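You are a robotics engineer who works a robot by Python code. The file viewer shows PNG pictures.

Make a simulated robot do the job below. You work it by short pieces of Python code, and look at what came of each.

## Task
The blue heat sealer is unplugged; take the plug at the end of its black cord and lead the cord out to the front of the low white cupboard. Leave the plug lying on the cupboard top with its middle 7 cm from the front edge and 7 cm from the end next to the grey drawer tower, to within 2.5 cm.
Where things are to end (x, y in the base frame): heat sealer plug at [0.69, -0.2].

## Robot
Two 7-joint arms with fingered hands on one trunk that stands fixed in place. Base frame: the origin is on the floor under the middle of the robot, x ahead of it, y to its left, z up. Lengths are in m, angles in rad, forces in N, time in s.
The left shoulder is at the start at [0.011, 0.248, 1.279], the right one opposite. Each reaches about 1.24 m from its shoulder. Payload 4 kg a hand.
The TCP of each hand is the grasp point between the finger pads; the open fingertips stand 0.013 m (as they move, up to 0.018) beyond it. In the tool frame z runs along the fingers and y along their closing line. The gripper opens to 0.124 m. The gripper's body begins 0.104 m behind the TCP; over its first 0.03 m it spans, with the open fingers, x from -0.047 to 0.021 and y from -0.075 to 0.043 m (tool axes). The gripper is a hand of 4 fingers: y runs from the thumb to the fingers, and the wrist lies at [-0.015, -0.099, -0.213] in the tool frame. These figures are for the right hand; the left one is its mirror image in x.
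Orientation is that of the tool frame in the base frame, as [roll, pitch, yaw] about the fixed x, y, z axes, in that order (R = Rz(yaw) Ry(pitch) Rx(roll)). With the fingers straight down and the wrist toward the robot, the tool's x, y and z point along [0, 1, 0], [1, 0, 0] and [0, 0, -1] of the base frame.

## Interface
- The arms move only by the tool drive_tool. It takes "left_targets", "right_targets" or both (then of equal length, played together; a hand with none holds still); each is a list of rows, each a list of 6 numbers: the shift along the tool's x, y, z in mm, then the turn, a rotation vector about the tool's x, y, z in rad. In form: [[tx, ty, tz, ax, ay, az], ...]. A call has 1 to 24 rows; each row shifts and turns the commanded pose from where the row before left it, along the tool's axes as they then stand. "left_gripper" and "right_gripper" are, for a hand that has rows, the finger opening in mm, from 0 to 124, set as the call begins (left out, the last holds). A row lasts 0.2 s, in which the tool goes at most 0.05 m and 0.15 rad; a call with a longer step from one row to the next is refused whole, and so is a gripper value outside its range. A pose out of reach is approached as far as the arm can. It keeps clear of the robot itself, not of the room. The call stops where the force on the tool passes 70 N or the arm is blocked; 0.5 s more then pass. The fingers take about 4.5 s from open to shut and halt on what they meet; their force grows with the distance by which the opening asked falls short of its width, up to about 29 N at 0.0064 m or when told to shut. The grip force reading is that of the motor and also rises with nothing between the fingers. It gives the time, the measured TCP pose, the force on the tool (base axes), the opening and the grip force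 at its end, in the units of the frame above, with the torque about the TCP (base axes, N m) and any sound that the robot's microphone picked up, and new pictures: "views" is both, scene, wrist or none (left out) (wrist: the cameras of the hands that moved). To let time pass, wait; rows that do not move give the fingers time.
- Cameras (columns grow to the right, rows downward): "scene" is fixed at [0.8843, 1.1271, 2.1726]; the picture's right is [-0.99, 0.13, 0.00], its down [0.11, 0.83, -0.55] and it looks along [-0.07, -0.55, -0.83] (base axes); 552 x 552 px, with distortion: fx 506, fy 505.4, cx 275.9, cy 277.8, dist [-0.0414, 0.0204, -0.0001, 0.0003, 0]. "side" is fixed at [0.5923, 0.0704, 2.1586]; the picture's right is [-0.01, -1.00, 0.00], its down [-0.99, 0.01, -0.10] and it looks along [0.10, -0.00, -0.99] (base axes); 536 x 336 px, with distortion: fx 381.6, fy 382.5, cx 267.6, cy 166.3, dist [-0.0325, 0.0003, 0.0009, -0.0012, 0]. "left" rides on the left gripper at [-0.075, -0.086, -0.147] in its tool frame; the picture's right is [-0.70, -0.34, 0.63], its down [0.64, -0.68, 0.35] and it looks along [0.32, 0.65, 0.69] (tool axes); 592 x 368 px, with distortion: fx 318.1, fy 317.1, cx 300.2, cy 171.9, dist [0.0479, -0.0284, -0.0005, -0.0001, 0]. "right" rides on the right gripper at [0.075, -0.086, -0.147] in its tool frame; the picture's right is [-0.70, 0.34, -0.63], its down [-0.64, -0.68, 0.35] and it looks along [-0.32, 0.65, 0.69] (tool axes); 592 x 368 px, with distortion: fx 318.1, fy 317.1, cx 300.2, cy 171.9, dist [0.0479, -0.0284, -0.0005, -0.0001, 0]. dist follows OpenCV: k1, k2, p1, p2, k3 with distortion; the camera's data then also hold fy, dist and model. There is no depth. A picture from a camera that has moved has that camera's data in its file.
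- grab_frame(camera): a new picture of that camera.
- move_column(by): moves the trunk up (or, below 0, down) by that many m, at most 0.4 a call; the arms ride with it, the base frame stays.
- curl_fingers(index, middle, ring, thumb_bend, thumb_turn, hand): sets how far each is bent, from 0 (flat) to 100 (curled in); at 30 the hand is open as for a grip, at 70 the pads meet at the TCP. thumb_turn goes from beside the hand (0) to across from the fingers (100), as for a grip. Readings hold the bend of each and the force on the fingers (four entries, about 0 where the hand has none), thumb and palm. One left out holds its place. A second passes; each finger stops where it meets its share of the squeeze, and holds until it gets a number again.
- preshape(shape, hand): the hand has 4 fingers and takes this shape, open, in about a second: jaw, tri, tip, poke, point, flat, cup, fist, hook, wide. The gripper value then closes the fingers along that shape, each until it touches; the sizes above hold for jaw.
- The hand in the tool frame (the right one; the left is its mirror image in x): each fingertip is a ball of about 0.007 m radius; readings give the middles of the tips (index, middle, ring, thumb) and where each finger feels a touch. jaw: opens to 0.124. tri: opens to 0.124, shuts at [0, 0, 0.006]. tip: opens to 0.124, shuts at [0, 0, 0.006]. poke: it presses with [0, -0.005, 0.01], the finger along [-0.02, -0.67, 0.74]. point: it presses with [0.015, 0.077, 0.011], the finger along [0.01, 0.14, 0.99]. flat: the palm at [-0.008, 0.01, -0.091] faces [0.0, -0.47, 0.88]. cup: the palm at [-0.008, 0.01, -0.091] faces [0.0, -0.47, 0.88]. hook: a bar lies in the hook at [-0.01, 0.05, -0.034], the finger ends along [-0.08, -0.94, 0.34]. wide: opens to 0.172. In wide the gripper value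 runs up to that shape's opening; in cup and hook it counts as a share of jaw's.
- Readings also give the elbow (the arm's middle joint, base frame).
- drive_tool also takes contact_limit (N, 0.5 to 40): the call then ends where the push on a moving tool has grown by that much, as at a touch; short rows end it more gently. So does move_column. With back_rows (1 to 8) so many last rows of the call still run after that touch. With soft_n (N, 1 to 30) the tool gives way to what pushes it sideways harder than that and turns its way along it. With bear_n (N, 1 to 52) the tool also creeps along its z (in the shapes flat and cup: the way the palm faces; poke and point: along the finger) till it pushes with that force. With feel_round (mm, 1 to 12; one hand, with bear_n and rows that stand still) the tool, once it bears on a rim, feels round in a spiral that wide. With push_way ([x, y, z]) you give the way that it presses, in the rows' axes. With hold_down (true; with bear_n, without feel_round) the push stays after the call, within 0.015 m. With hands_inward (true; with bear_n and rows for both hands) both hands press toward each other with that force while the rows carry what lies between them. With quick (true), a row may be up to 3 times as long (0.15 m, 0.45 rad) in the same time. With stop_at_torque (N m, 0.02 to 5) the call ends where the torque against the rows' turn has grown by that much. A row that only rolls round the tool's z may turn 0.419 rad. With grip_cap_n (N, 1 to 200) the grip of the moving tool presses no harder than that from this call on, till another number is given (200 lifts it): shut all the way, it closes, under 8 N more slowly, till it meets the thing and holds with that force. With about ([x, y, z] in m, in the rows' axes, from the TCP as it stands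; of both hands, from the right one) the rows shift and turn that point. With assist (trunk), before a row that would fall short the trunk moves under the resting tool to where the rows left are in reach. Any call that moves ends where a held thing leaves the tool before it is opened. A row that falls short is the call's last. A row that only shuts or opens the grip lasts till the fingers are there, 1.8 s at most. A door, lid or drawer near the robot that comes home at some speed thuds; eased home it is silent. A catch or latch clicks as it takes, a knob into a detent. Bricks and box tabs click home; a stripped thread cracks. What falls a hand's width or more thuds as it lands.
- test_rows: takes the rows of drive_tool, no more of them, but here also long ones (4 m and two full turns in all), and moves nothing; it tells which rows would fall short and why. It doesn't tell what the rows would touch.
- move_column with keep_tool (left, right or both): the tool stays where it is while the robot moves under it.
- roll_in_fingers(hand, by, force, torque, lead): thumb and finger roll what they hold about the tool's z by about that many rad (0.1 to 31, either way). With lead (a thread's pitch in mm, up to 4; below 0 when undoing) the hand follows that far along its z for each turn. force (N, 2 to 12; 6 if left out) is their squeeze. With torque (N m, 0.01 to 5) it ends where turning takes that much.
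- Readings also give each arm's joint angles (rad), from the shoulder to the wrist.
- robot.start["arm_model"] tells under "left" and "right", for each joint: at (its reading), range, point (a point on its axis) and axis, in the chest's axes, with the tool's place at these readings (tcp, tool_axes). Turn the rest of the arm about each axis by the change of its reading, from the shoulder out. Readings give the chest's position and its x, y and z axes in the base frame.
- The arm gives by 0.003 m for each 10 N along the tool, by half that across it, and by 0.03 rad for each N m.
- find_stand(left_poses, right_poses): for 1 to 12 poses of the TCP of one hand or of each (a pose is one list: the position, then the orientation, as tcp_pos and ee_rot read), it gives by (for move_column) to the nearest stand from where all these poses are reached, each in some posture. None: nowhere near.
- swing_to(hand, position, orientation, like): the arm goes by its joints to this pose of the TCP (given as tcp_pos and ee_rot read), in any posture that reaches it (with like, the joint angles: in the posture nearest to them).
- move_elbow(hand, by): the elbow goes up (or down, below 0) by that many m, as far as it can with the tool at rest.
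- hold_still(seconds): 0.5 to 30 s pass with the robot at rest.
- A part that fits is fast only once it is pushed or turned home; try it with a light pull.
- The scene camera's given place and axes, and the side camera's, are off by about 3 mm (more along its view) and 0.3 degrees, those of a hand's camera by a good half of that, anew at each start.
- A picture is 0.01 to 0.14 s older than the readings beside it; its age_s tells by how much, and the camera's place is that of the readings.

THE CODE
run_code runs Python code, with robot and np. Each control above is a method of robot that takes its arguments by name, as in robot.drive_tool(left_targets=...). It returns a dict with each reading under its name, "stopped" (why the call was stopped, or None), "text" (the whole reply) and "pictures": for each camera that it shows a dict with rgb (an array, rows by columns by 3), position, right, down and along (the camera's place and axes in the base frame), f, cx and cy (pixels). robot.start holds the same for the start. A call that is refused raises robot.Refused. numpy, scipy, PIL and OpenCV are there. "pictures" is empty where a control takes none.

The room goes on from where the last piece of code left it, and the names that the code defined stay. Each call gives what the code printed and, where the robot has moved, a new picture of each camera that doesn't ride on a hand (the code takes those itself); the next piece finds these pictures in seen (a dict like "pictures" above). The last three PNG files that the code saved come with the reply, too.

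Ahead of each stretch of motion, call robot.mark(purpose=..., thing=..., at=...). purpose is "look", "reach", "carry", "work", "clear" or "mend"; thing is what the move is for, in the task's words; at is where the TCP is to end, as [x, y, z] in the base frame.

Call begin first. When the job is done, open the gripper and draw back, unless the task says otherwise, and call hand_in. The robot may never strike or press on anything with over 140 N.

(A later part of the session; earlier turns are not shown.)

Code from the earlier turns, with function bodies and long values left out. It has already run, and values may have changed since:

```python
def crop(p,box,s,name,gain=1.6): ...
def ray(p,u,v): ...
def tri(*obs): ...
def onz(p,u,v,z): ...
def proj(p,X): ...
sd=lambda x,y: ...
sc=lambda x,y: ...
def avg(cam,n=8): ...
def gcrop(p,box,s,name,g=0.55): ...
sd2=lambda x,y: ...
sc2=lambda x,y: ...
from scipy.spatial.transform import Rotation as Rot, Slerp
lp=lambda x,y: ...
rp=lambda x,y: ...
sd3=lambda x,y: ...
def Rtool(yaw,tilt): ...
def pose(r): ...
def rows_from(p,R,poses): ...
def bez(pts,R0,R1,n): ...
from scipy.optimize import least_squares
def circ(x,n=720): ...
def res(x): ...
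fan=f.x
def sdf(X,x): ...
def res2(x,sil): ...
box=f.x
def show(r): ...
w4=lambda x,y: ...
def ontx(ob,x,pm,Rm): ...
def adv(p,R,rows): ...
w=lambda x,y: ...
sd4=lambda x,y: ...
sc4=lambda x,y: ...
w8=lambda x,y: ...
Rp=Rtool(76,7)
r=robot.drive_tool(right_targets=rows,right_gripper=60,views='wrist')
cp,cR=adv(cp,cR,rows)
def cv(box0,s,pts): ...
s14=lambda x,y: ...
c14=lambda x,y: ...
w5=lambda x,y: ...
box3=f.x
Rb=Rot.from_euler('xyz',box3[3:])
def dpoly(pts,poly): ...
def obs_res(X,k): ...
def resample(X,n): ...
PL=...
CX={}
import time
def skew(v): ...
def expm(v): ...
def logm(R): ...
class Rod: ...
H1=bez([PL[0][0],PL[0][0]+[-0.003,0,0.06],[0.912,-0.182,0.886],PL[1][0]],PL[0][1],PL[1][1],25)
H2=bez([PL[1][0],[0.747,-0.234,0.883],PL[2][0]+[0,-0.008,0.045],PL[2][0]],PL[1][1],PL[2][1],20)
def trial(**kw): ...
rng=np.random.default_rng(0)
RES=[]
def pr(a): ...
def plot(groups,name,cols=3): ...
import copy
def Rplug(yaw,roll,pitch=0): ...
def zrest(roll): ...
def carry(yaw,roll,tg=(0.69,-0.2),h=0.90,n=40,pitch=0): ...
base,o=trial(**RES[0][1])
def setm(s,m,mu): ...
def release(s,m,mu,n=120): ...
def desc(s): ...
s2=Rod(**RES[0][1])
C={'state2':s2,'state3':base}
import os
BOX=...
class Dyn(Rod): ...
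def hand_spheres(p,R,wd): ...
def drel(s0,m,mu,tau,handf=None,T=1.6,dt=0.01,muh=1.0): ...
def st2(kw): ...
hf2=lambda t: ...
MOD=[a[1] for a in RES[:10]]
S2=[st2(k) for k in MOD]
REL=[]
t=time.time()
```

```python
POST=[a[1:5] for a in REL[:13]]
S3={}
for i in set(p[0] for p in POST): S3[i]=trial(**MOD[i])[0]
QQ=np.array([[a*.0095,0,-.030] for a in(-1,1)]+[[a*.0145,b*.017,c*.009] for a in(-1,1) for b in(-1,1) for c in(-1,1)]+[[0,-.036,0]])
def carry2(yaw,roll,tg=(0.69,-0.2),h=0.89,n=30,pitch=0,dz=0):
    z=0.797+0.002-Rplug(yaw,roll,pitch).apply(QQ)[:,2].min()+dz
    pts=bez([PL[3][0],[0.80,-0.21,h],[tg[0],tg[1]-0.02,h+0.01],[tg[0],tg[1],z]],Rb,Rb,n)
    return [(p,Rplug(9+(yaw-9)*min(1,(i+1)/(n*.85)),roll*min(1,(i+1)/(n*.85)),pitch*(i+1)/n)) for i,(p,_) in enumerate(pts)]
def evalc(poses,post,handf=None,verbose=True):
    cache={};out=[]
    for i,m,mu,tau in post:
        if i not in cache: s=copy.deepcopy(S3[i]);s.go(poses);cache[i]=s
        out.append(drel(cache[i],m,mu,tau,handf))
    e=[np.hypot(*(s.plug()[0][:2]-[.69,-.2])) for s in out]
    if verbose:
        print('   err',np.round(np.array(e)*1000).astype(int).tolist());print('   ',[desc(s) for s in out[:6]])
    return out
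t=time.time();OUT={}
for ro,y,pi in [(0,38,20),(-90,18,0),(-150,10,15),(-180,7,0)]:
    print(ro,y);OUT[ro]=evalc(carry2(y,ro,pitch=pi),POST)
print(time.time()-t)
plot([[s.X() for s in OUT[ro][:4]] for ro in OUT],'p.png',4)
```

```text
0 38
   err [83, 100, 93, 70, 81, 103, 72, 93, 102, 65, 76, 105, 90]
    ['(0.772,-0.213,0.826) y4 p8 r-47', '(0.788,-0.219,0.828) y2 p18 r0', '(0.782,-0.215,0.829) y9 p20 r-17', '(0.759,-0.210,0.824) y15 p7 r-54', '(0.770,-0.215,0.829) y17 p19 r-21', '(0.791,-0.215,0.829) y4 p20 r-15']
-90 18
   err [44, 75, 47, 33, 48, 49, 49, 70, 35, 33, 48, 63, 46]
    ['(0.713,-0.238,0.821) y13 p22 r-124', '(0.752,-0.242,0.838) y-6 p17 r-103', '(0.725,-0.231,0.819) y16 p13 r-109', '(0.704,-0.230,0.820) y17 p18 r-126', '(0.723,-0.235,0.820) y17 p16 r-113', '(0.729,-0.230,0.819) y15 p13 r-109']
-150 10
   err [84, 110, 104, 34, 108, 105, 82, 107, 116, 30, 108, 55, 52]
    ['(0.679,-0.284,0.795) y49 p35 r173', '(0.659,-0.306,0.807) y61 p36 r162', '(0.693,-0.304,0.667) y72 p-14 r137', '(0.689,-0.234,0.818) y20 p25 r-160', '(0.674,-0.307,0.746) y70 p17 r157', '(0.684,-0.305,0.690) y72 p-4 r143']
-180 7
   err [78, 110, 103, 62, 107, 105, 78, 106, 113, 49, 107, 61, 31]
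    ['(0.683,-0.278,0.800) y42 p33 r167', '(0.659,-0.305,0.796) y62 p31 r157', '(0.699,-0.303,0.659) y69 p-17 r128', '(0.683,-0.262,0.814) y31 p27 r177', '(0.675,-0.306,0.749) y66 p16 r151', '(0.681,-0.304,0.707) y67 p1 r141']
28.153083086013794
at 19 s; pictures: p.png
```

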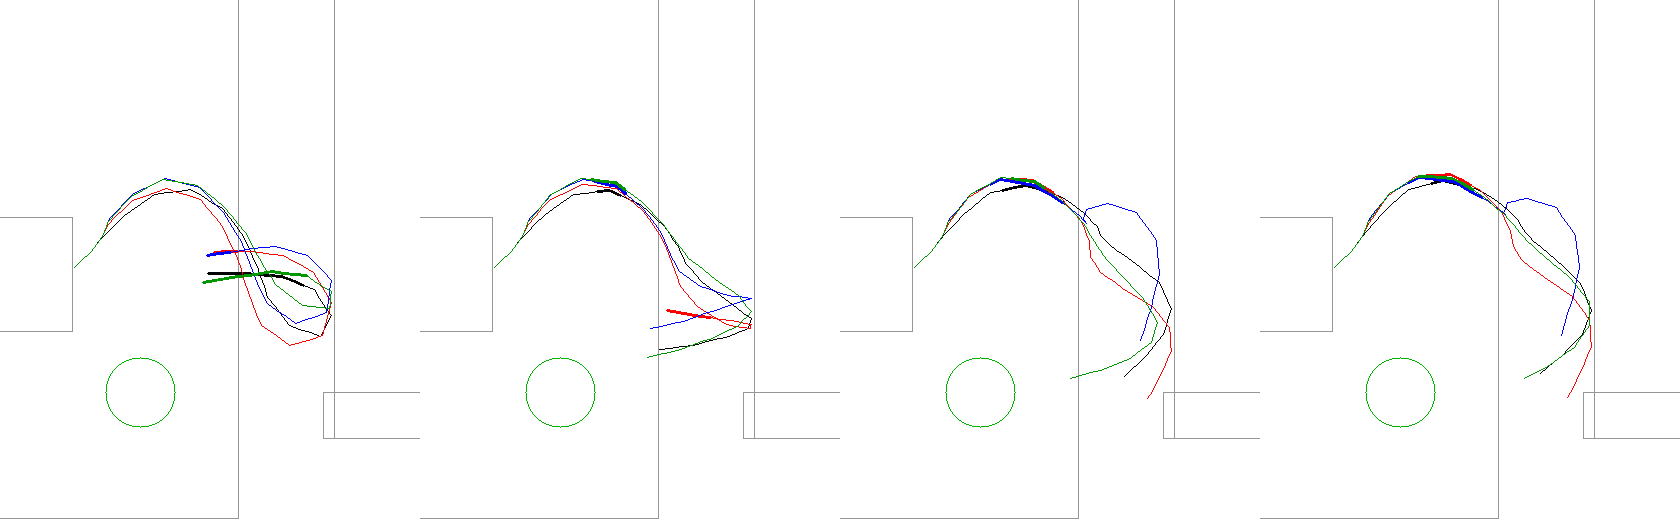

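```python
BOX=BOX[:4]+[(np.array([0.753,-0.151,0.8]),np.array([0.797,-0.10,0.897])),(np.array([0.757,-0.10,0.85]),np.array([0.793,0.1,0.917]))]
BC=np.array([(a+b)/2 for a,b in BOX]);BH=np.array([(b-a)/2 for a,b in BOX])
def via(keys,step=0.012,ang=8):
    keys=np.array([list(PL[3][0])+[9,0,0]]+[list(k) for k in keys],float);out=[]
    for a,b in zip(keys[:-1],keys[1:]):
        if b[2]<0.5: b[2]+=0.799-Rplug(*b[3:]).apply(QQ)[:,2].min()
        n=int(max(np.linalg.norm(b[:3]-a[:3])/step,np.abs(b[3:]-a[3:]).max()/ang))+1
        for i in range(1,n+1):
            k=a+(b-a)*i/n;out.append((k[:3],Rplug(*k[3:])))
    return out
t=time.time();G_=[]
for yaw,roll,pit in [(90,0,0),(130,0,-20),(170,0,-30),(210,0,-50),(90,45,-45),(130,30,-40)]:
    ps=via([(0.92,-0.15,0.90,40,0,0),(0.82,-0.11,0.98,(40+yaw)/2,0,0),(0.70,-0.16,0.93,yaw,roll,pit),(0.69,-0.2,0,yaw,roll,pit)])
    s=copy.deepcopy(S3[2]);s.go(ps);print(yaw,roll,pit,s.F.round(3),(s.M*1000).round(1),round(s.Eel*1000,1))
    o=evalc(ps,POST[:5]);G_.append([s.X()]+[q.X() for q in o[:2]]+[f'{yaw} {roll} {pit}'])
print(time.time()-t);plot(G_,'p.png')
```

```text
90 0 0 [ 0.046 -0.024  0.219] [ 1.7 -9.  -1.3] 17.8
   err [119, 211, 137, 85, 126]
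    ['(0.809,-0.211,0.821) y45 p-23 r-70', '(0.900,-0.221,0.829) y-4 p-17 r-23', '(0.826,-0.212,0.824) y46 p-12 r-52', '(0.771,-0.225,0.818) y55 p-18 r-92', '(0.815,-0.212,0.824) y45 p-13 r-53']
130 0 -20 [0.032 0.053 0.192] [ 1.7 -4.9  2.7] 14.5
   err [37, 25, 23, 14, 21]
    ['(0.712,-0.170,0.822) y147 p-42 r3', '(0.713,-0.193,0.825) y158 p-33 r-4', '(0.709,-0.187,0.825) y153 p-30 r1', '(0.703,-0.194,0.827) y147 p-26 r4', '(0.708,-0.189,0.826) y153 p-27 r2']
170 0 -30 [0.032 0.047 0.186] [ 1.9 -0.8 -0.8] 13.8
   err [50, 21, 30, 23, 25]
    ['(0.711,-0.155,0.826) y165 p-30 r6', '(0.700,-0.181,0.826) y163 p-27 r0', '(0.707,-0.176,0.825) y165 p-30 r2', '(0.702,-0.181,0.827) y164 p-26 r10', '(0.705,-0.179,0.826) y163 p-27 r3']
210 0 -50 [0.08  0.047 0.163] [ 2.1  5.1 -5.9] 16.0
   err [58, 46, 39, 18, 34]
    ['(0.707,-0.145,0.823) y174 p-38 r0', '(0.699,-0.154,0.823) y155 p-39 r-11', '(0.699,-0.162,0.823) y171 p-37 r0', '(0.694,-0.183,0.822) y178 p-39 r0', '(0.695,-0.167,0.825) y164 p-30 r0']
90 45 -45 [ 0.052 -0.016  0.151] [ 3.6 -0.4  1.2] 13.4
   err [112, 191, 108, 93, 97]
    ['(0.802,-0.208,0.822) y21 p-35 r-43', '(0.877,-0.239,0.825) y-16 p-31 r-29', '(0.797,-0.208,0.826) y23 p-22 r-41', '(0.783,-0.204,0.822) y27 p-28 r-52', '(0.787,-0.210,0.828) y30 p-18 r-32']
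130 30 -40 [0.035 0.031 0.141] [ 1.2 -3.2  1.7] 12.9
   err [52, 54, 42, 36, 39]
    ['(0.737,-0.177,0.820) y148 p-62 r20', '(0.740,-0.181,0.819) y162 p-59 r9', '(0.728,-0.181,0.820) y146 p-53 r12', '(0.721,-0.182,0.820) y142 p-48 r19', '(0.726,-0.184,0.820) y148 p-49 r16']
20.87337303161621
at 19 s; pictures: p.png
```

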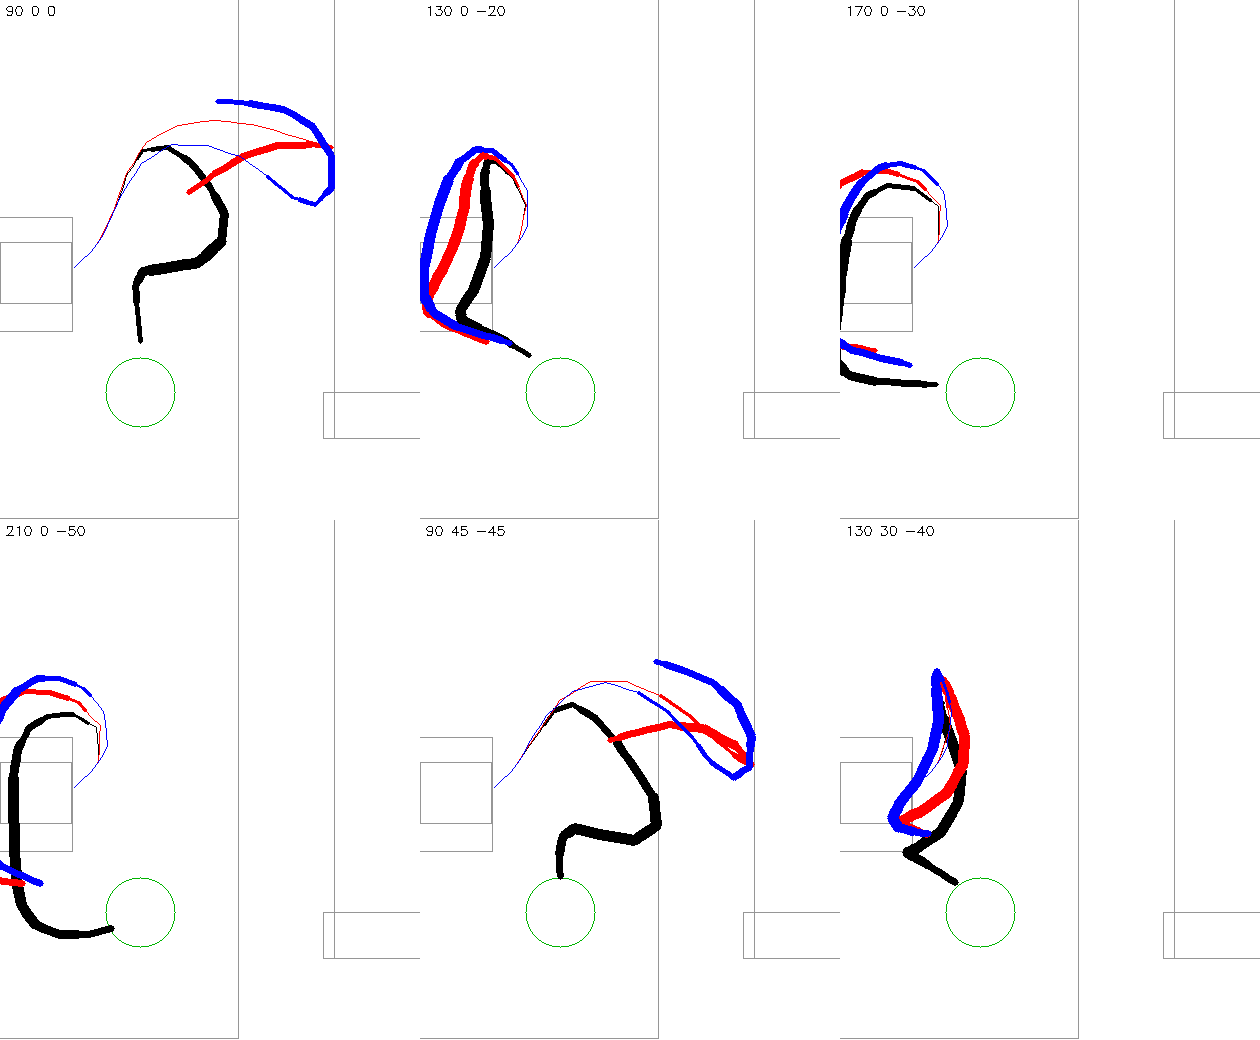

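```python
def Rhand(yaw,tilt,pitch=0):
    R0=np.array([[0,1,0],[1,0,0],[0,0,-1.]]).T
    return Rot.from_euler('z',yaw,degrees=True)*Rot.from_euler('x',pitch,degrees=True)*Rot.from_euler('y',-tilt,degrees=True)*Rot.from_matrix(R0)
def hand_model(wd):
    L=[]
    def seg(a,b,r,n=5):
        for u in np.linspace(0,1,n): L.append(list(np.array(a)*(1-u)+np.array(b)*u)+[r])
    tip=[0,-wd/2-.008,.007];ip=[0,-wd*.4-.001,-.014];mp=[0,-wd*.24,-.048]
    seg(tip,ip,.0075);seg(ip,mp,.009);seg(mp,[0.005,-0.015,-.1],.016)
    for x in(-.009,.009):
        a=[x,wd/2+.007,.005];b=[x*1.1,wd/2+.018,-.016];c=[x*1.3,wd*.35+.036,-.043];d=[x*1.4,.036,-.088]
        seg(a,b,.0075);seg(b,c,.0085);seg(c,d,.0095)
    seg([-.033,.034,-.088],[-.03,.02,-.045],.01);seg([-.03,.02,-.045],[-.024,-.011,-.06],.009)
    for x in(-.03,-.01,.008): seg([x,.03,-.095],[x,-.045,-.14],.018)
    seg([-.015,-.05,-.15],[-.015,-.07,-.175],.037,2);L.append([-.015,-.099,-.213,.048]);L.append([.075,-.086,-.147,.02]);seg([.075,-.086,-.147],[0,-.06,-.165],.008)
    return np.array(L)
def boxd(X):
    qq=np.abs(X[:,None]-BC)-BH;return np.linalg.norm(np.maximum(qq,0),axis=2)+np.minimum(qq.max(2),0)
def fand(X):
    n=np.array([np.cos(fan[4]),np.sin(fan[4]),0]);d=X-[0.817,-0.51,1.143];a=d@n;rr=np.linalg.norm(d-a[:,None]*n,axis=1)
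    return np.hypot(a,np.maximum(rr-0.092,0))-0.045
def clear(p,R,wd,cord=None,plug=None):
    Hm=hand_model(wd);X=p+R.apply(Hm[:,:3]);rr=Hm[:,3];b=(boxd(X)-rr[:,None]).min(0)
    o=dict(top=b[0],sealer=min(b[1],b[4],b[5]),tower=min(b[2],b[3]),fan=(fand(X)-rr).min(),wall=(1.05-X[:,0]-rr).min())
    if cord is not None: o['cord']=(np.linalg.norm(X[:,None]-resample(cord,80),axis=2).min(1)-rr-.0025).min()
    if plug is not None: o['plug']=(sdf(X,np.r_[plug,box[6:]])-rr).min()
    return {k:int(round(v*1000)) for k,v in o.items()}
pm,Rm=pose(r);off=cp-pm;print(off,(cR.inv()*Rm).as_rotvec())
Rk=Rhand(9,6,8);Gk=box3[:3]-Rk.apply([0,0.004,0.002]);print(Gk)
pathk=bez([pm,pm+[0,-0.005,0.07],Gk+[-0.006,-0.02,0.10],Gk+[-0.003,-0.004,0.035],Gk],cR,Rk,15)
sl=Slerp([0,1],Rot.concatenate([cR,Rk]));pathk=[(p,sl(u)) for (p,_),u in zip(pathk,[.02,.08,.17,.28,.39,.5,.61,.72,.83,.92,.98,1,1,1,1])]
for p,R in pathk: print(p.round(3),clear(p,R,0.06,CX[3],box3))
rows=rows_from(pm,cR,pathk);print(np.linalg.norm(np.array(rows)[:,3:],axis=1).max())
ext=pathk+[(np.array([0.82,-0.17,0.93]),Rhand(40,6,8)),(np.array([0.79,-0.15,1.0]),Rhand(90,6,0)),(np.array([0.71,-0.19,0.94]),Rhand(140,6,-15)),(np.array([0.685,-0.205,0.828]),Rhand(152,6,-19))]
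for p,R in ext[-4:]: print(clear(p,R,0.06))
print(robot.test_rows(right_targets=rows_from(pm,cR,ext))['text'])
```

```text
[ 0.0002387  -0.00217651 -0.00419573] [-0.0024196   0.00033887 -0.00273251]
[ 0.79297635 -0.19905689  0.83289853]
[ 0.689 -0.204  0.839] {'top': 23, 'sealer': 16, 'tower': 78, 'fan': 117, 'wall': 310, 'cord': 72, 'plug': 64}
[ 0.69  -0.205  0.847] {'top': 31, 'sealer': 15, 'tower': 84, 'fan': 120, 'wall': 307, 'cord': 74, 'plug': 62}
[ 0.693 -0.206  0.857] {'top': 41, 'sealer': 18, 'tower': 84, 'fan': 125, 'wall': 302, 'cord': 75, 'plug': 57}
[ 0.699 -0.207  0.869] {'top': 52, 'sealer': 21, 'tower': 86, 'fan': 131, 'wall': 295, 'cord': 78, 'plug': 52}
[ 0.708 -0.208  0.88 ] {'top': 64, 'sealer': 20, 'tower': 87, 'fan': 135, 'wall': 286, 'cord': 82, 'plug': 48}
[ 0.721 -0.21   0.89 ] {'top': 73, 'sealer': 18, 'tower': 90, 'fan': 136, 'wall': 272, 'cord': 77, 'plug': 47}
[ 0.736 -0.211  0.896] {'top': 80, 'sealer': 23, 'tower': 94, 'fan': 135, 'wall': 254, 'cord': 70, 'plug': 47}
[ 0.752 -0.211  0.898] {'top': 81, 'sealer': 27, 'tower': 101, 'fan': 134, 'wall': 235, 'cord': 64, 'plug': 47}
[ 0.768 -0.209  0.893] {'top': 77, 'sealer': 29, 'tower': 105, 'fan': 136, 'wall': 218, 'cord': 56, 'plug': 41}
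[ 0.779 -0.207  0.882] {'top': 66, 'sealer': 34, 'tower': 99, 'fan': 140, 'wall': 206, 'cord': 47, 'plug': 31}
[ 0.786 -0.205  0.869] {'top': 54, 'sealer': 31, 'tower': 95, 'fan': 145, 'wall': 200, 'cord': 40, 'plug': 20}
[ 0.79  -0.203  0.857] {'top': 42, 'sealer': 30, 'tower': 94, 'fan': 149, 'wall': 196, 'cord': 34, 'plug': 12}
[ 0.792 -0.201  0.846] {'top': 31, 'sealer': 29, 'tower': 94, 'fan': 151, 'wall': 194, 'cord': 32, 'plug': 8}
[ 0.793 -0.2    0.838] {'top': 23, 'sealer': 28, 'tower': 93, 'fan': 153, 'wall': 194, 'cord': 25, 'plug': 8}
[ 0.793 -0.199  0.833] {'top': 18, 'sealer': 27, 'tower': 91, 'fan': 155, 'wall': 193, 'cord': 20, 'plug': 6}
0.1293175218324636
{'top': 115, 'sealer': 40, 'tower': 143, 'fan': 77, 'wall': 169}
{'top': 185, 'sealer': 75, 'tower': 178, 'fan': 71, 'wall': 197}
{'top': 125, 'sealer': 62, 'tower': 128, 'fan': 51, 'wall': 224}
{'top': 13, 'sealer': 58, 'tower': 31, 'fan': 72, 'wall': 235}
every row is in reach
right fingertips at the last pose, as now bent (base frame): [[0.647, -0.195, 0.823], [0.654, -0.179, 0.829], [0.7, -0.213, 0.897], [0.718, -0.22, 0.818]]
at 19 s; pictures: scene, side
```

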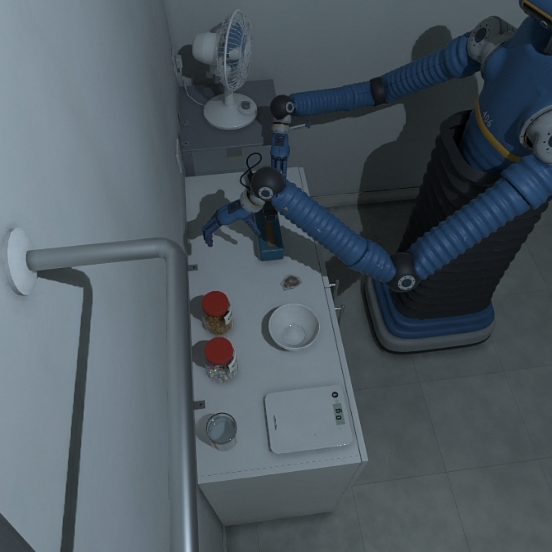

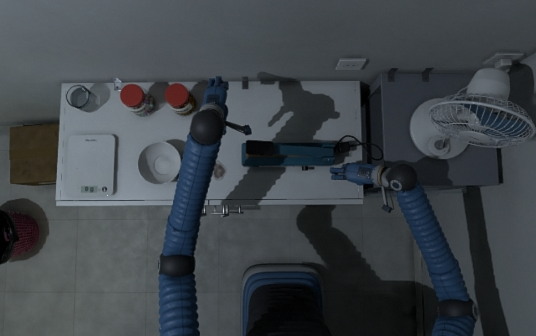

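```python
Rrel=Rk.inv()*Rb; inh2=np.array([0,0.003,0.002])
def ppath(ctrl,yaw,pitch,n=40,tg=(0.686,-0.205),yw=(0,0.85),pw=(0.3,0.9),roll=0):
    z=0.799-Rplug(yaw,roll,pitch).apply(QQ)[:,2].min()
    pts=bez([PL[3][0]]+ctrl+[[tg[0],tg[1],z]],Rb,Rb,n);out=[]
    sm=lambda u,w_:(lambda v:0.6*v+0.4*(3*v*v-2*v**3))(np.clip((u-w_[0])/(w_[1]-w_[0]),0,1))
    for i,(p,_) in enumerate(pts):
        u=(i+1)/n;out.append((p,Rplug(9+(yaw-9)*sm(u,yw),roll*sm(u,pw),pitch*sm(u,pw))))
    return out
def tohand(p,R):
    Q=R*Rrel.inv();return p-Q.apply(inh2),Q
def runpath(ps,i):
    s=copy.deepcopy(S3[i]);setm(s,0.004,0.4);mn={};mx=0;tr=[]
    for p,R in ps:
        s.step((p,R.as_matrix()));c=clear(*tohand(p,R),0.042,s.X()[:-2]);mx=max(mx,np.linalg.norm(s.M));tr.append(s.X())
        for k in c: mn[k]=min(mn.get(k,999),c[k])
    return s,mn,mx,tr
t=time.time();G_=[]
CT={'up':[[0.80,-0.19,1.03],[0.70,-0.18,1.05]],'back':[[0.86,-0.18,0.93],[0.80,-0.12,1.08],[0.69,-0.19,0.98]],'low':[[0.80,-0.19,0.96],[0.70,-0.19,0.97]],'high':[[0.83,-0.18,1.0],[0.78,-0.13,1.14],[0.69,-0.19,1.02]]}
for k,c in CT.items():
    ps=ppath(c,152,-27)
    for i in (2,1,7):
        s,mn,mx,tr=runpath(ps,i);print(k,i,'apex',max(p[2] for p,_ in ps).round(3),mn,round(mx*1000,1),s.F.round(3),(s.M*1000).round(1),round(s.Eel*1000,1))
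        G_.append([tr[-1],tr[12],tr[20],tr[28]])
print(time.time()-t);plot(G_,'p.png',6)
```

```text
up 2 apex 0.987 {'top': 13, 'sealer': 14, 'tower': 31, 'fan': 31, 'wall': 195, 'cord': 24} 11.6 [ 0.018 -0.     0.078] [ 4.5 -8.  -2.2] 14.7
up 1 apex 0.987 {'top': 13, 'sealer': 14, 'tower': 31, 'fan': 31, 'wall': 195, 'cord': 24} 12.2 [0.044 0.049 0.052] [ 2.7 -4.   0.1] 18.3
up 7 apex 0.987 {'top': 13, 'sealer': 14, 'tower': 31, 'fan': 31, 'wall': 195, 'cord': 25} 11.6 [ 0.016 -0.003  0.056] [ 3.4 -6.5 -2.6] 13.3
back 2 apex 0.986 {'top': 13, 'sealer': 17, 'tower': 31, 'fan': 37, 'wall': 166, 'cord': 24} 11.9 [0.022 0.015 0.075] [ 4.  -7.5 -1.2] 14.2
back 1 apex 0.986 {'top': 13, 'sealer': 17, 'tower': 31, 'fan': 37, 'wall': 166, 'cord': 23} 12.2 [0.044 0.055 0.05 ] [ 2.3 -3.7  0.4] 18.1
back 7 apex 0.986 {'top': 13, 'sealer': 17, 'tower': 31, 'fan': 37, 'wall': 166, 'cord': 24} 11.6 [0.023 0.012 0.051] [ 2.8 -5.8 -1.6] 12.7
low 2 apex 0.931 {'top': 13, 'sealer': 9, 'tower': 31, 'fan': 33, 'wall': 196, 'cord': 23} 9.8 [ 0.039 -0.011  0.071] [ 4.6 -6.7 -3.6] 15.2
low 1 apex 0.931 {'top': 13, 'sealer': 9, 'tower': 31, 'fan': 33, 'wall': 196, 'cord': 23} 7.6 [0.049 0.043 0.053] [ 3.  -3.8 -0.5] 18.4
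low 7 apex 0.931 {'top': 13, 'sealer': 9, 'tower': 31, 'fan': 33, 'wall': 196, 'cord': 24} 8.4 [ 0.032 -0.015  0.051] [ 3.6 -5.4 -3.9] 13.8
high 2 apex 1.035 {'top': 13, 'sealer': 17, 'tower': 31, 'fan': 38, 'wall': 181, 'cord': 25} 17.0 [0.012 0.013 0.077] [ 4.2 -8.1 -0.9] 14.2
high 1 apex 1.035 {'top': 13, 'sealer': 17, 'tower': 31, 'fan': 38, 'wall': 181, 'cord': 25} 19.7 [0.042 0.056 0.05 ] [ 2.2 -3.8  0.7] 18.1
high 7 apex 1.035 {'top': 13, 'sealer': 17, 'tower': 31, 'fan': 38, 'wall': 181, 'cord': 25} 16.8 [0.011 0.012 0.053] [ 2.9 -6.5 -1.2] 12.7
3.5261623859405518
at 19 s; pictures: none, as the robot has not moved
```

```python
robot.mark(purpose='mend',thing='heat sealer plug',at=Gk.round(3).tolist())
offk=np.array([0.0002,-0.0015,-0.0038])
path=[(p+off+(offk-off)*(i+1)/15,R) for i,(p,R) in enumerate(pathk)]
r=robot.drive_tool(right_targets=rows_from(cp,cR,path)+[[0]*6]*5,views='wrist');cp,cR=path[-1];show(r);r_base=r
W8=avg('right',3);gcrop(W8,(0,0,592,368),2,'w.png',0.55)
pm,Rm=pose(r);print('plug in tool',Rm.inv().apply(box3[:3]-pm))
```

```text
stopped None
time_s: 22.8
right_tcp_pos: [0.7909, -0.198, 0.8339]
right_ee_rot: [3.033, -0.145, 1.731]
right_force: [-0.7, 0.6, -0.1]
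right_mean force: [0.06, -0.08, 0.06]
right_ft_torque: [-0.01, 0.0, 0.04]
right_grip_width: 0.0604
right_grip_force: 0.1
right_shape: tri
right_bend: [50.0, 50.0, 95.0, 50.0, 100.0]
right_finger forces: [0.1, 0.0, 0.0, 0.1, 0.1, 0.0]
right_fingertips: [[0.0093, 0.0375, 0.0055], [-0.009, 0.0382, 0.0046], [-0.0247, -0.011, -0.0679], [0.0008, -0.0378, 0.0067]]
right_joint angles: [0.489, 0.429, -0.412, 1.73, 0.482, -1.225, 0.375]
right_elbow: [0.2647, -0.4491, 0.8696]
right joints allow a turn about the tool's z of: [1.92, -3.491]
plug in tool [-0.00152624  0.0057773   0.0030052 ]
at 23 s; pictures: scene, side, w.png
```

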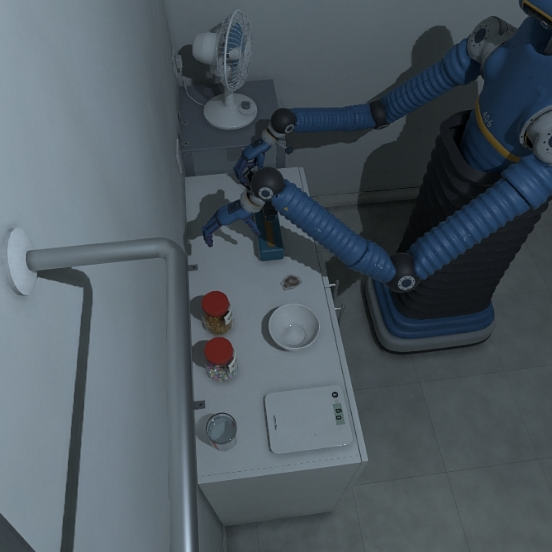

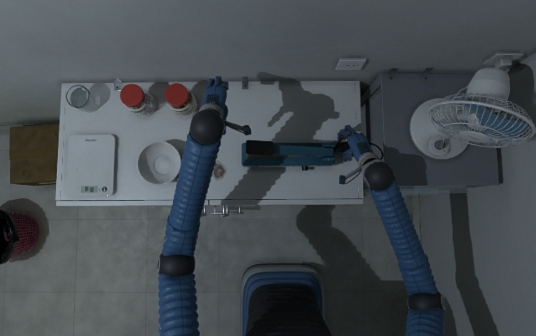

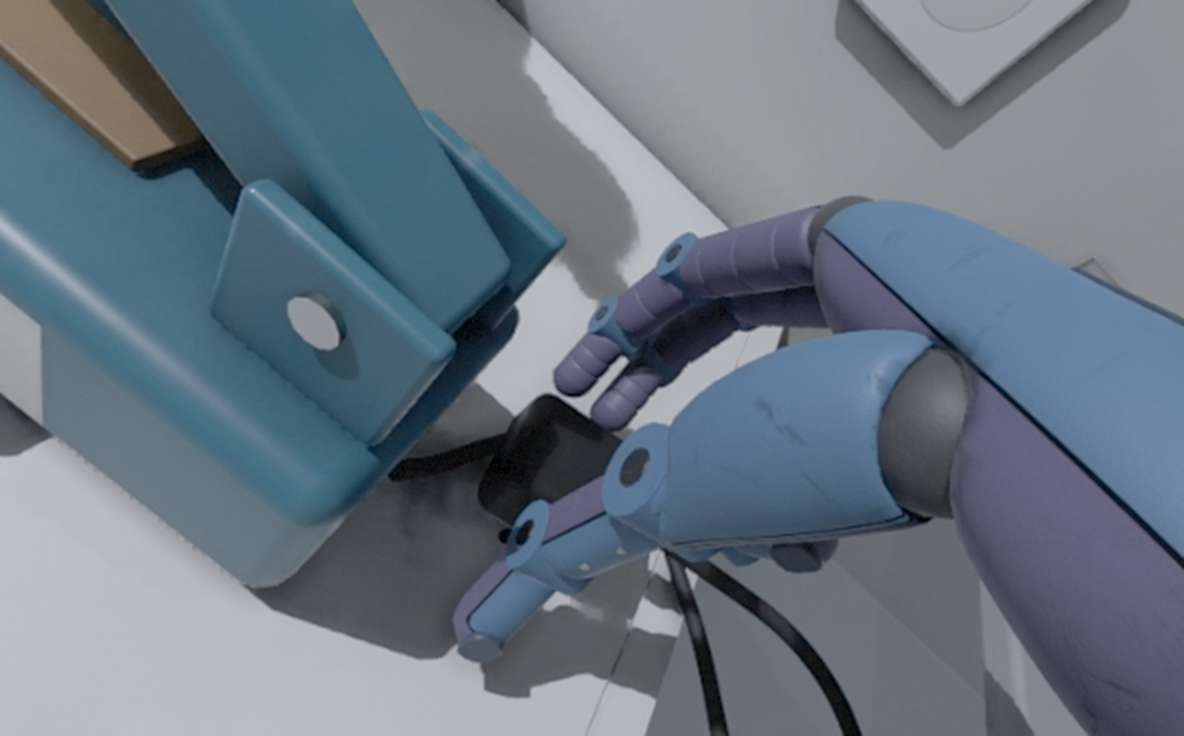

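```python
rows=[[-0.6,1.0,0.4,0,0,0],[-0.6,1.0,0.4,0,0,0]]+[[0]*6]*4
r=robot.drive_tool(right_targets=rows,right_gripper=20,grip_cap_n=10,views='wrist');cp,cR=adv(cp,cR,rows);show(r)
W9=avg('right',3);gcrop(W9,(220,180,340,300),6,'w.png',0.45)
t=time.time();G_=[]
CT['over']=[[0.87,-0.17,0.92],[0.80,-0.08,1.09],[0.68,-0.15,0.97]]
for k,yaw in (('back',152),('over',152),('over',170)):
    ps=ppath(CT[k],yaw,-27,yw=(0,0.75));print(k,yaw)
    o=evalc(ps,POST);G_.append([q.X() for q in o[:4]])
print(time.time()-t);plot(G_,'p.png')
```

```text
stopped None
time_s: 24.5
right_tcp_pos: [0.7935, -0.1991, 0.8335]
right_ee_rot: [3.03, -0.145, 1.731]
right_force: [-0.4, -0.5, 2.6]
right_mean force: [0.27, 0.41, 1.84]
right_ft_torque: [0.02, -0.06, 0.02]
right_grip_width: 0.0398
right_grip_force: 9.8
right_shape: tri
right_bend: [56.0, 56.0, 100.0, 57.0, 100.0]
right_finger forces: [5.6, 5.3, 0.0, 0.1, 10.6, 0.0]
right_fingertips: [[0.0089, 0.0274, 0.0054], [-0.0083, 0.0287, 0.005], [-0.0238, -0.0082, -0.0773], [-0.0004, -0.0251, 0.0079]]
right_touch: [[0.0096, 0.0241, 0.005], [-0.0091, 0.0229, 0.0036], -, [0.0018, -0.0104, -0.0111]]
right_joint angles: [0.492, 0.429, -0.412, 1.723, 0.483, -1.222, 0.372]
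right_elbow: [0.2652, -0.4495, 0.8672]
right joints allow a turn about the tool's z of: [1.92, -3.491]
back 152
   err [41, 32, 37, 33, 35, 39, 39, 44, 38, 32, 29, 42, 34]
    ['(0.714,-0.167,0.818) y146 p-51 r3', '(0.713,-0.178,0.823) y156 p-38 r-3', '(0.713,-0.171,0.818) y145 p-51 r2', '(0.712,-0.175,0.819) y144 p-49 r2', '(0.714,-0.175,0.820) y148 p-48 r6', '(0.713,-0.168,0.818) y145 p-51 r2']
over 152
   err [44, 23, 35, 28, 27, 36, 44, 44, 23, 28, 27, 44, 21]
    ['(0.710,-0.160,0.823) y147 p-40 r6', '(0.706,-0.183,0.825) y161 p-30 r-0', '(0.713,-0.174,0.824) y157 p-34 r3', '(0.707,-0.177,0.825) y149 p-32 r5', '(0.708,-0.179,0.826) y158 p-28 r7', '(0.713,-0.173,0.825) y157 p-33 r4']
over 170
   err [49, 18, 28, 11, 12, 27, 47, 51, 19, 10, 12, 52, 9]
    ['(0.711,-0.155,0.827) y165 p-27 r10', '(0.698,-0.184,0.826) y162 p-26 r0', '(0.705,-0.177,0.826) y164 p-27 r6', '(0.692,-0.189,0.827) y167 p-24 r5', '(0.695,-0.189,0.827) y165 p-24 r6', '(0.703,-0.176,0.826) y163 p-27 r6']
15.800754308700562
at 24 s; pictures: scene, side, w.png, p.png
```

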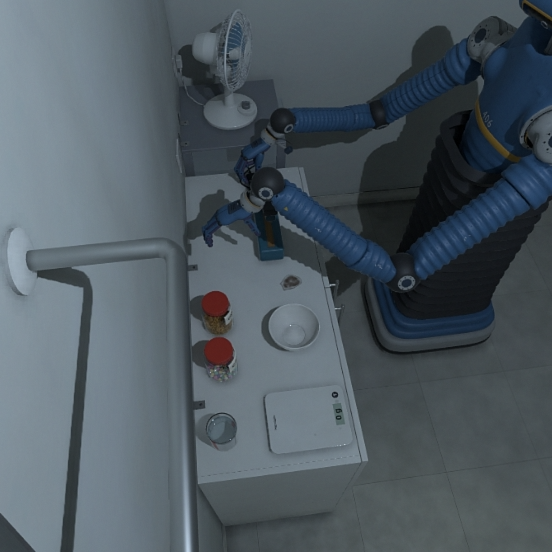

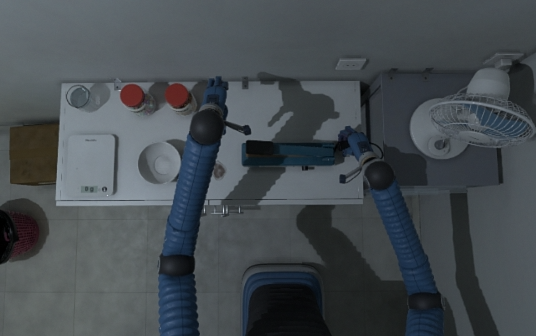

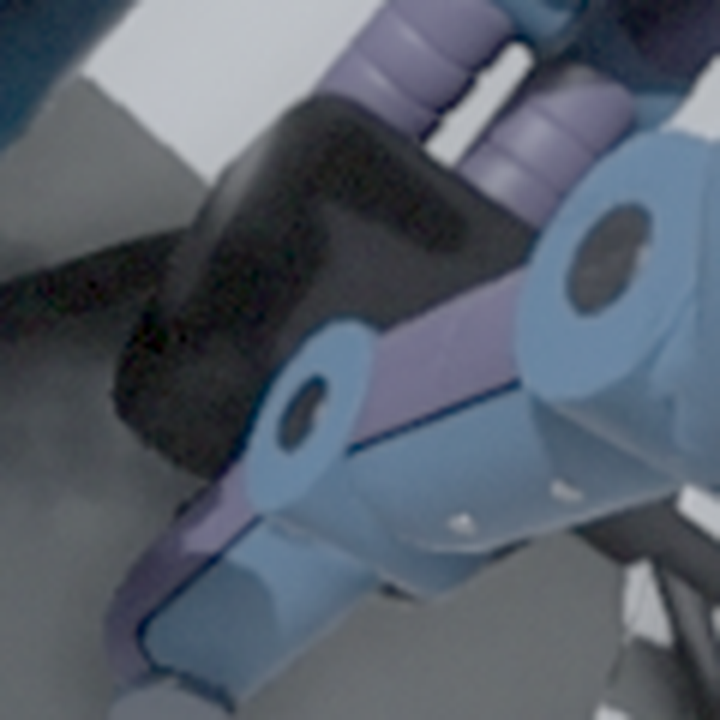

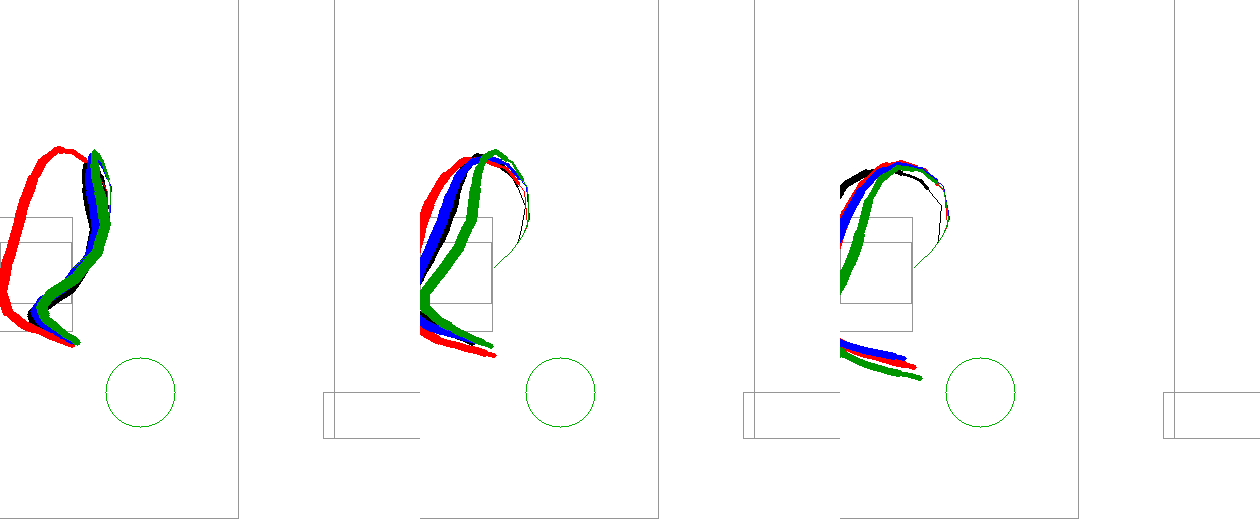

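```python
pm,Rm=pose(r);off=cp-pm
w6=lambda x,y:(W9,220+(x+.5)/6-.5,180+(y+.5)/6-.5)
sil5=[w6(*q) for q in [(325,95),(280,120),(235,155),(190,225),(135,335),(113,385),(130,430),(190,470),(400,132),(460,172),(520,215)]]
f=least_squares(lambda x:res2(np.r_[x,box[6:]],sil5)+list(0.15*(x[:3]-box3[:3]))+list(0.003*(x[3:]-box3[3:6])),box3,x_scale=[.01]*3+[.3]*3)
inh2=Rm.inv().apply(f.x[:3]-pm);print(f.x.round(4),np.degrees(f.x[3:6]),'in tool',inh2,off)
ps=ppath(CT['over'],168,-25,n=36,yw=(0.03,0.8),pw=(0.45,0.97))
hp=[tohand(*q) for q in ps]
s=copy.deepcopy(S3[1]);setm(s,0.005,0.4)
for k,((p,R),(q,Q)) in enumerate(zip(ps,hp)):
    s.step((p,R.as_matrix()))
    if k%2: print(k,desc(s),clear(q,Q,0.042,s.X()[:-2]),s.F.round(2),(s.M*1000).round(0),'plug-sealer',int(1000*boxd(p+R.apply(QQ))[:,[1,4,5]].min()))
rows=rows_from(pm,cR,hp);print(np.linalg.norm(np.array(rows)[:,3:],axis=1).round(2))
print(robot.test_rows(right_targets=rows_from(pm,cR,hp[1::2]))['text'])
```

```text
[ 0.7998 -0.197   0.8326  0.062  -0.0743  0.173 ] [ 3.55033202 -4.25884791  9.91495593] in tool [0.00088865 0.00635143 0.00177974] [ 0.00189662 -0.00222572 -0.00514933]
1 (0.803,-0.196,0.838) y12 p0 r-0 {'top': 25, 'sealer': 24, 'tower': 95, 'fan': 144, 'wall': 196, 'cord': 27} [ 0.   -0.21 -0.05] [ 3. -1. -3.] plug-sealer 24
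3 (0.810,-0.192,0.850) y21 p0 r-0 {'top': 36, 'sealer': 20, 'tower': 101, 'fan': 120, 'wall': 187, 'cord': 33} [ 0.06 -0.2  -0.03] [ 1. -1. -0.] plug-sealer 18
5 (0.817,-0.186,0.866) y31 p-0 r-0 {'top': 52, 'sealer': 15, 'tower': 109, 'fan': 92, 'wall': 180, 'cord': 33} [ 0.09 -0.15 -0.02] [ 0. -2.  1.] plug-sealer 12
7 (0.822,-0.178,0.885) y43 p-0 r-0 {'top': 71, 'sealer': 22, 'tower': 124, 'fan': 66, 'wall': 170, 'cord': 33} [ 0.11 -0.1  -0.03] [ 1. -2.  2.] plug-sealer 15
9 (0.824,-0.169,0.908) y55 p0 r-0 {'top': 94, 'sealer': 27, 'tower': 136, 'fan': 46, 'wall': 163, 'cord': 33} [ 0.09 -0.04 -0.06] [4. 0. 2.] plug-sealer 20
11 (0.822,-0.158,0.932) y68 p0 r-0 {'top': 119, 'sealer': 36, 'tower': 147, 'fan': 39, 'wall': 163, 'cord': 34} [ 0.07 -0.01 -0.09] [6. 3. 1.] plug-sealer 27
13 (0.814,-0.147,0.957) y82 p0 r-0 {'top': 144, 'sealer': 42, 'tower': 164, 'fan': 49, 'wall': 161, 'cord': 35} [ 0.05 -0.   -0.11] [ 6.  6. -1.] plug-sealer 34
15 (0.795,-0.138,0.978) y96 p0 r-0 {'top': 165, 'sealer': 54, 'tower': 181, 'fan': 71, 'wall': 148, 'cord': 35} [ 0.05 -0.01 -0.13] [ 4.  9. -2.] plug-sealer 42
17 (0.766,-0.135,0.985) y109 p-2 r-0 {'top': 171, 'sealer': 60, 'tower': 188, 'fan': 89, 'wall': 155, 'cord': 35} [ 0.07 -0.01 -0.12] [ 2.  8. -3.] plug-sealer 46
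19 (0.740,-0.142,0.973) y122 p-4 r-0 {'top': 159, 'sealer': 53, 'tower': 180, 'fan': 99, 'wall': 166, 'cord': 35} [ 0.08  0.   -0.08] [ 0.  5. -4.] plug-sealer 46
21 (0.720,-0.151,0.952) y135 p-7 r-0 {'top': 139, 'sealer': 45, 'tower': 167, 'fan': 104, 'wall': 175, 'cord': 34} [ 0.08  0.02 -0.06] [-0.  3. -4.] plug-sealer 34
23 (0.707,-0.162,0.929) y146 p-10 r-0 {'top': 116, 'sealer': 33, 'tower': 155, 'fan': 108, 'wall': 182, 'cord': 34} [ 0.08  0.03 -0.04] [-0.  1. -4.] plug-sealer 36
25 (0.697,-0.172,0.906) y156 p-13 r-0 {'top': 93, 'sealer': 33, 'tower': 142, 'fan': 108, 'wall': 187, 'cord': 34} [ 0.08  0.04 -0.03] [-1.  1. -4.] plug-sealer 33
27 (0.691,-0.181,0.884) y165 p-16 r-0 {'top': 71, 'sealer': 32, 'tower': 115, 'fan': 111, 'wall': 189, 'cord': 34} [ 0.08  0.04 -0.02] [-1.  1. -5.] plug-sealer 33
29 (0.688,-0.190,0.865) y168 p-19 r-0 {'top': 51, 'sealer': 36, 'tower': 88, 'fan': 106, 'wall': 193, 'cord': 33} [ 0.07  0.06 -0.01] [-1.  0. -3.] plug-sealer 35
31 (0.686,-0.196,0.848) y168 p-22 r0 {'top': 35, 'sealer': 43, 'tower': 64, 'fan': 97, 'wall': 196, 'cord': 33} [0.06 0.07 0.  ] [-1. -0. -2.] plug-sealer 40
33 (0.686,-0.202,0.835) y168 p-24 r0 {'top': 22, 'sealer': 48, 'tower': 46, 'fan': 91, 'wall': 198, 'cord': 33} [0.06 0.07 0.02] [ 1. -1. -1.] plug-sealer 44
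35 (0.686,-0.205,0.826) y168 p-25 r0 {'top': 13, 'sealer': 51, 'tower': 35, 'fan': 89, 'wall': 198, 'cord': 33} [0.06 0.07 0.03] [ 2. -1. -1.] plug-sealer 45
[0.01 0.06 0.07 0.08 0.09 0.09 0.1  0.1  0.11 0.11 0.11 0.12 0.12 0.12
 0.12 0.12 0.12 0.12 0.12 0.12 0.11 0.11 0.11 0.1  0.1  0.09 0.08 0.08
 0.06 0.03 0.02 0.02 0.02 0.02 0.01 0.  ]
every row is in reach
right fingertips at the last pose, as now bent (base frame): [[0.663, -0.208, 0.822], [0.667, -0.191, 0.827], [0.709, -0.208, 0.905], [0.717, -0.208, 0.816]]
at 24 s; pictures: scene, side
```

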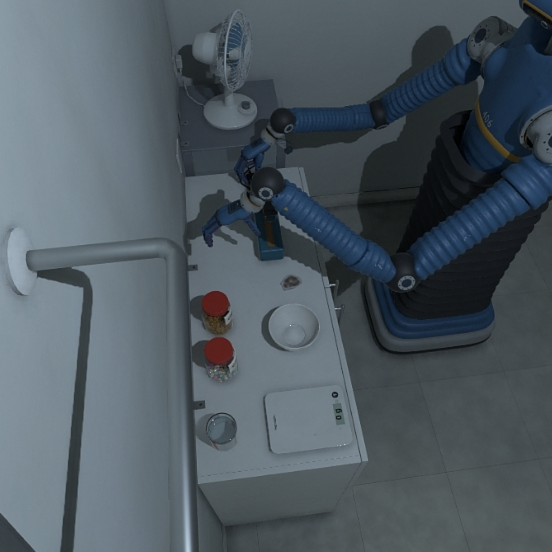

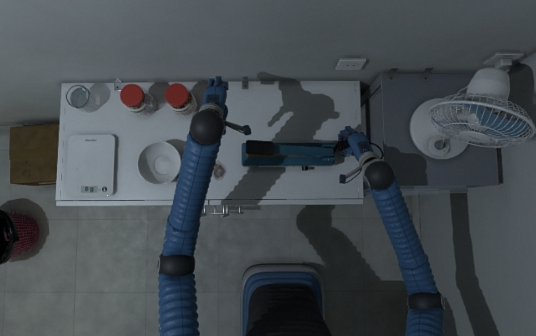

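```python
robot.mark(purpose='mend',thing='heat sealer plug',at=[0.692,-0.207,0.827])
off=np.array([0.001,-0.002,-0.004])
path=[(q+off,Q) for q,Q in hp[1:19]]
r=robot.drive_tool(right_targets=rows_from(cp,cR,path)+[[0]*6]*6,views='wrist');cp,cR=path[-1];show(r);r_apex=r
W10=avg('right',2);gcrop(W10,(0,0,592,368),2,'w.png',0.6)
A10={c:avg(c,3) for c in ['side','scene']}
gcrop(A10['side'],(290,80,410,200),8,'a.png');gcrop(A10['scene'],(195,105,315,225),8,'b.png')
```

```text
stopped None
time_s: 29.4
right_tcp_pos: [0.7553, -0.1431, 0.9825]
right_ee_rot: [3.027, -0.097, -2.688]
right_force: [0.1, -0.7, -0.7]
right_mean force: [-0.08, -0.26, -1.3]
right_ft_torque: [0.01, 0.02, -0.01]
right_grip_width: 0.0396
right_grip_force: 9.6
right_shape: tri
right_bend: [56.0, 57.0, 100.0, 57.0, 100.0]
right_finger forces: [5.3, 4.3, 0.0, 0.0, 9.6, 0.0]
right_fingertips: [[0.0089, 0.0274, 0.0054], [-0.0083, 0.0287, 0.005], [-0.0239, -0.0055, -0.0794], [0.0004, -0.0259, 0.0082]]
right_touch: [[0.0092, 0.0223, 0.0044], [-0.0092, 0.0223, 0.0044], -, [0.0017, -0.0115, -0.0104]]
right_joint angles: [1.012, 0.461, -0.754, 1.349, 1.714, -1.812, -1.187]
right_elbow: [0.4289, -0.4586, 1.0472]
right joints allow a turn about the tool's z of: [4.189, -1.745]
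at 29 s; pictures: scene, side, w.png, a.png, b.png
```

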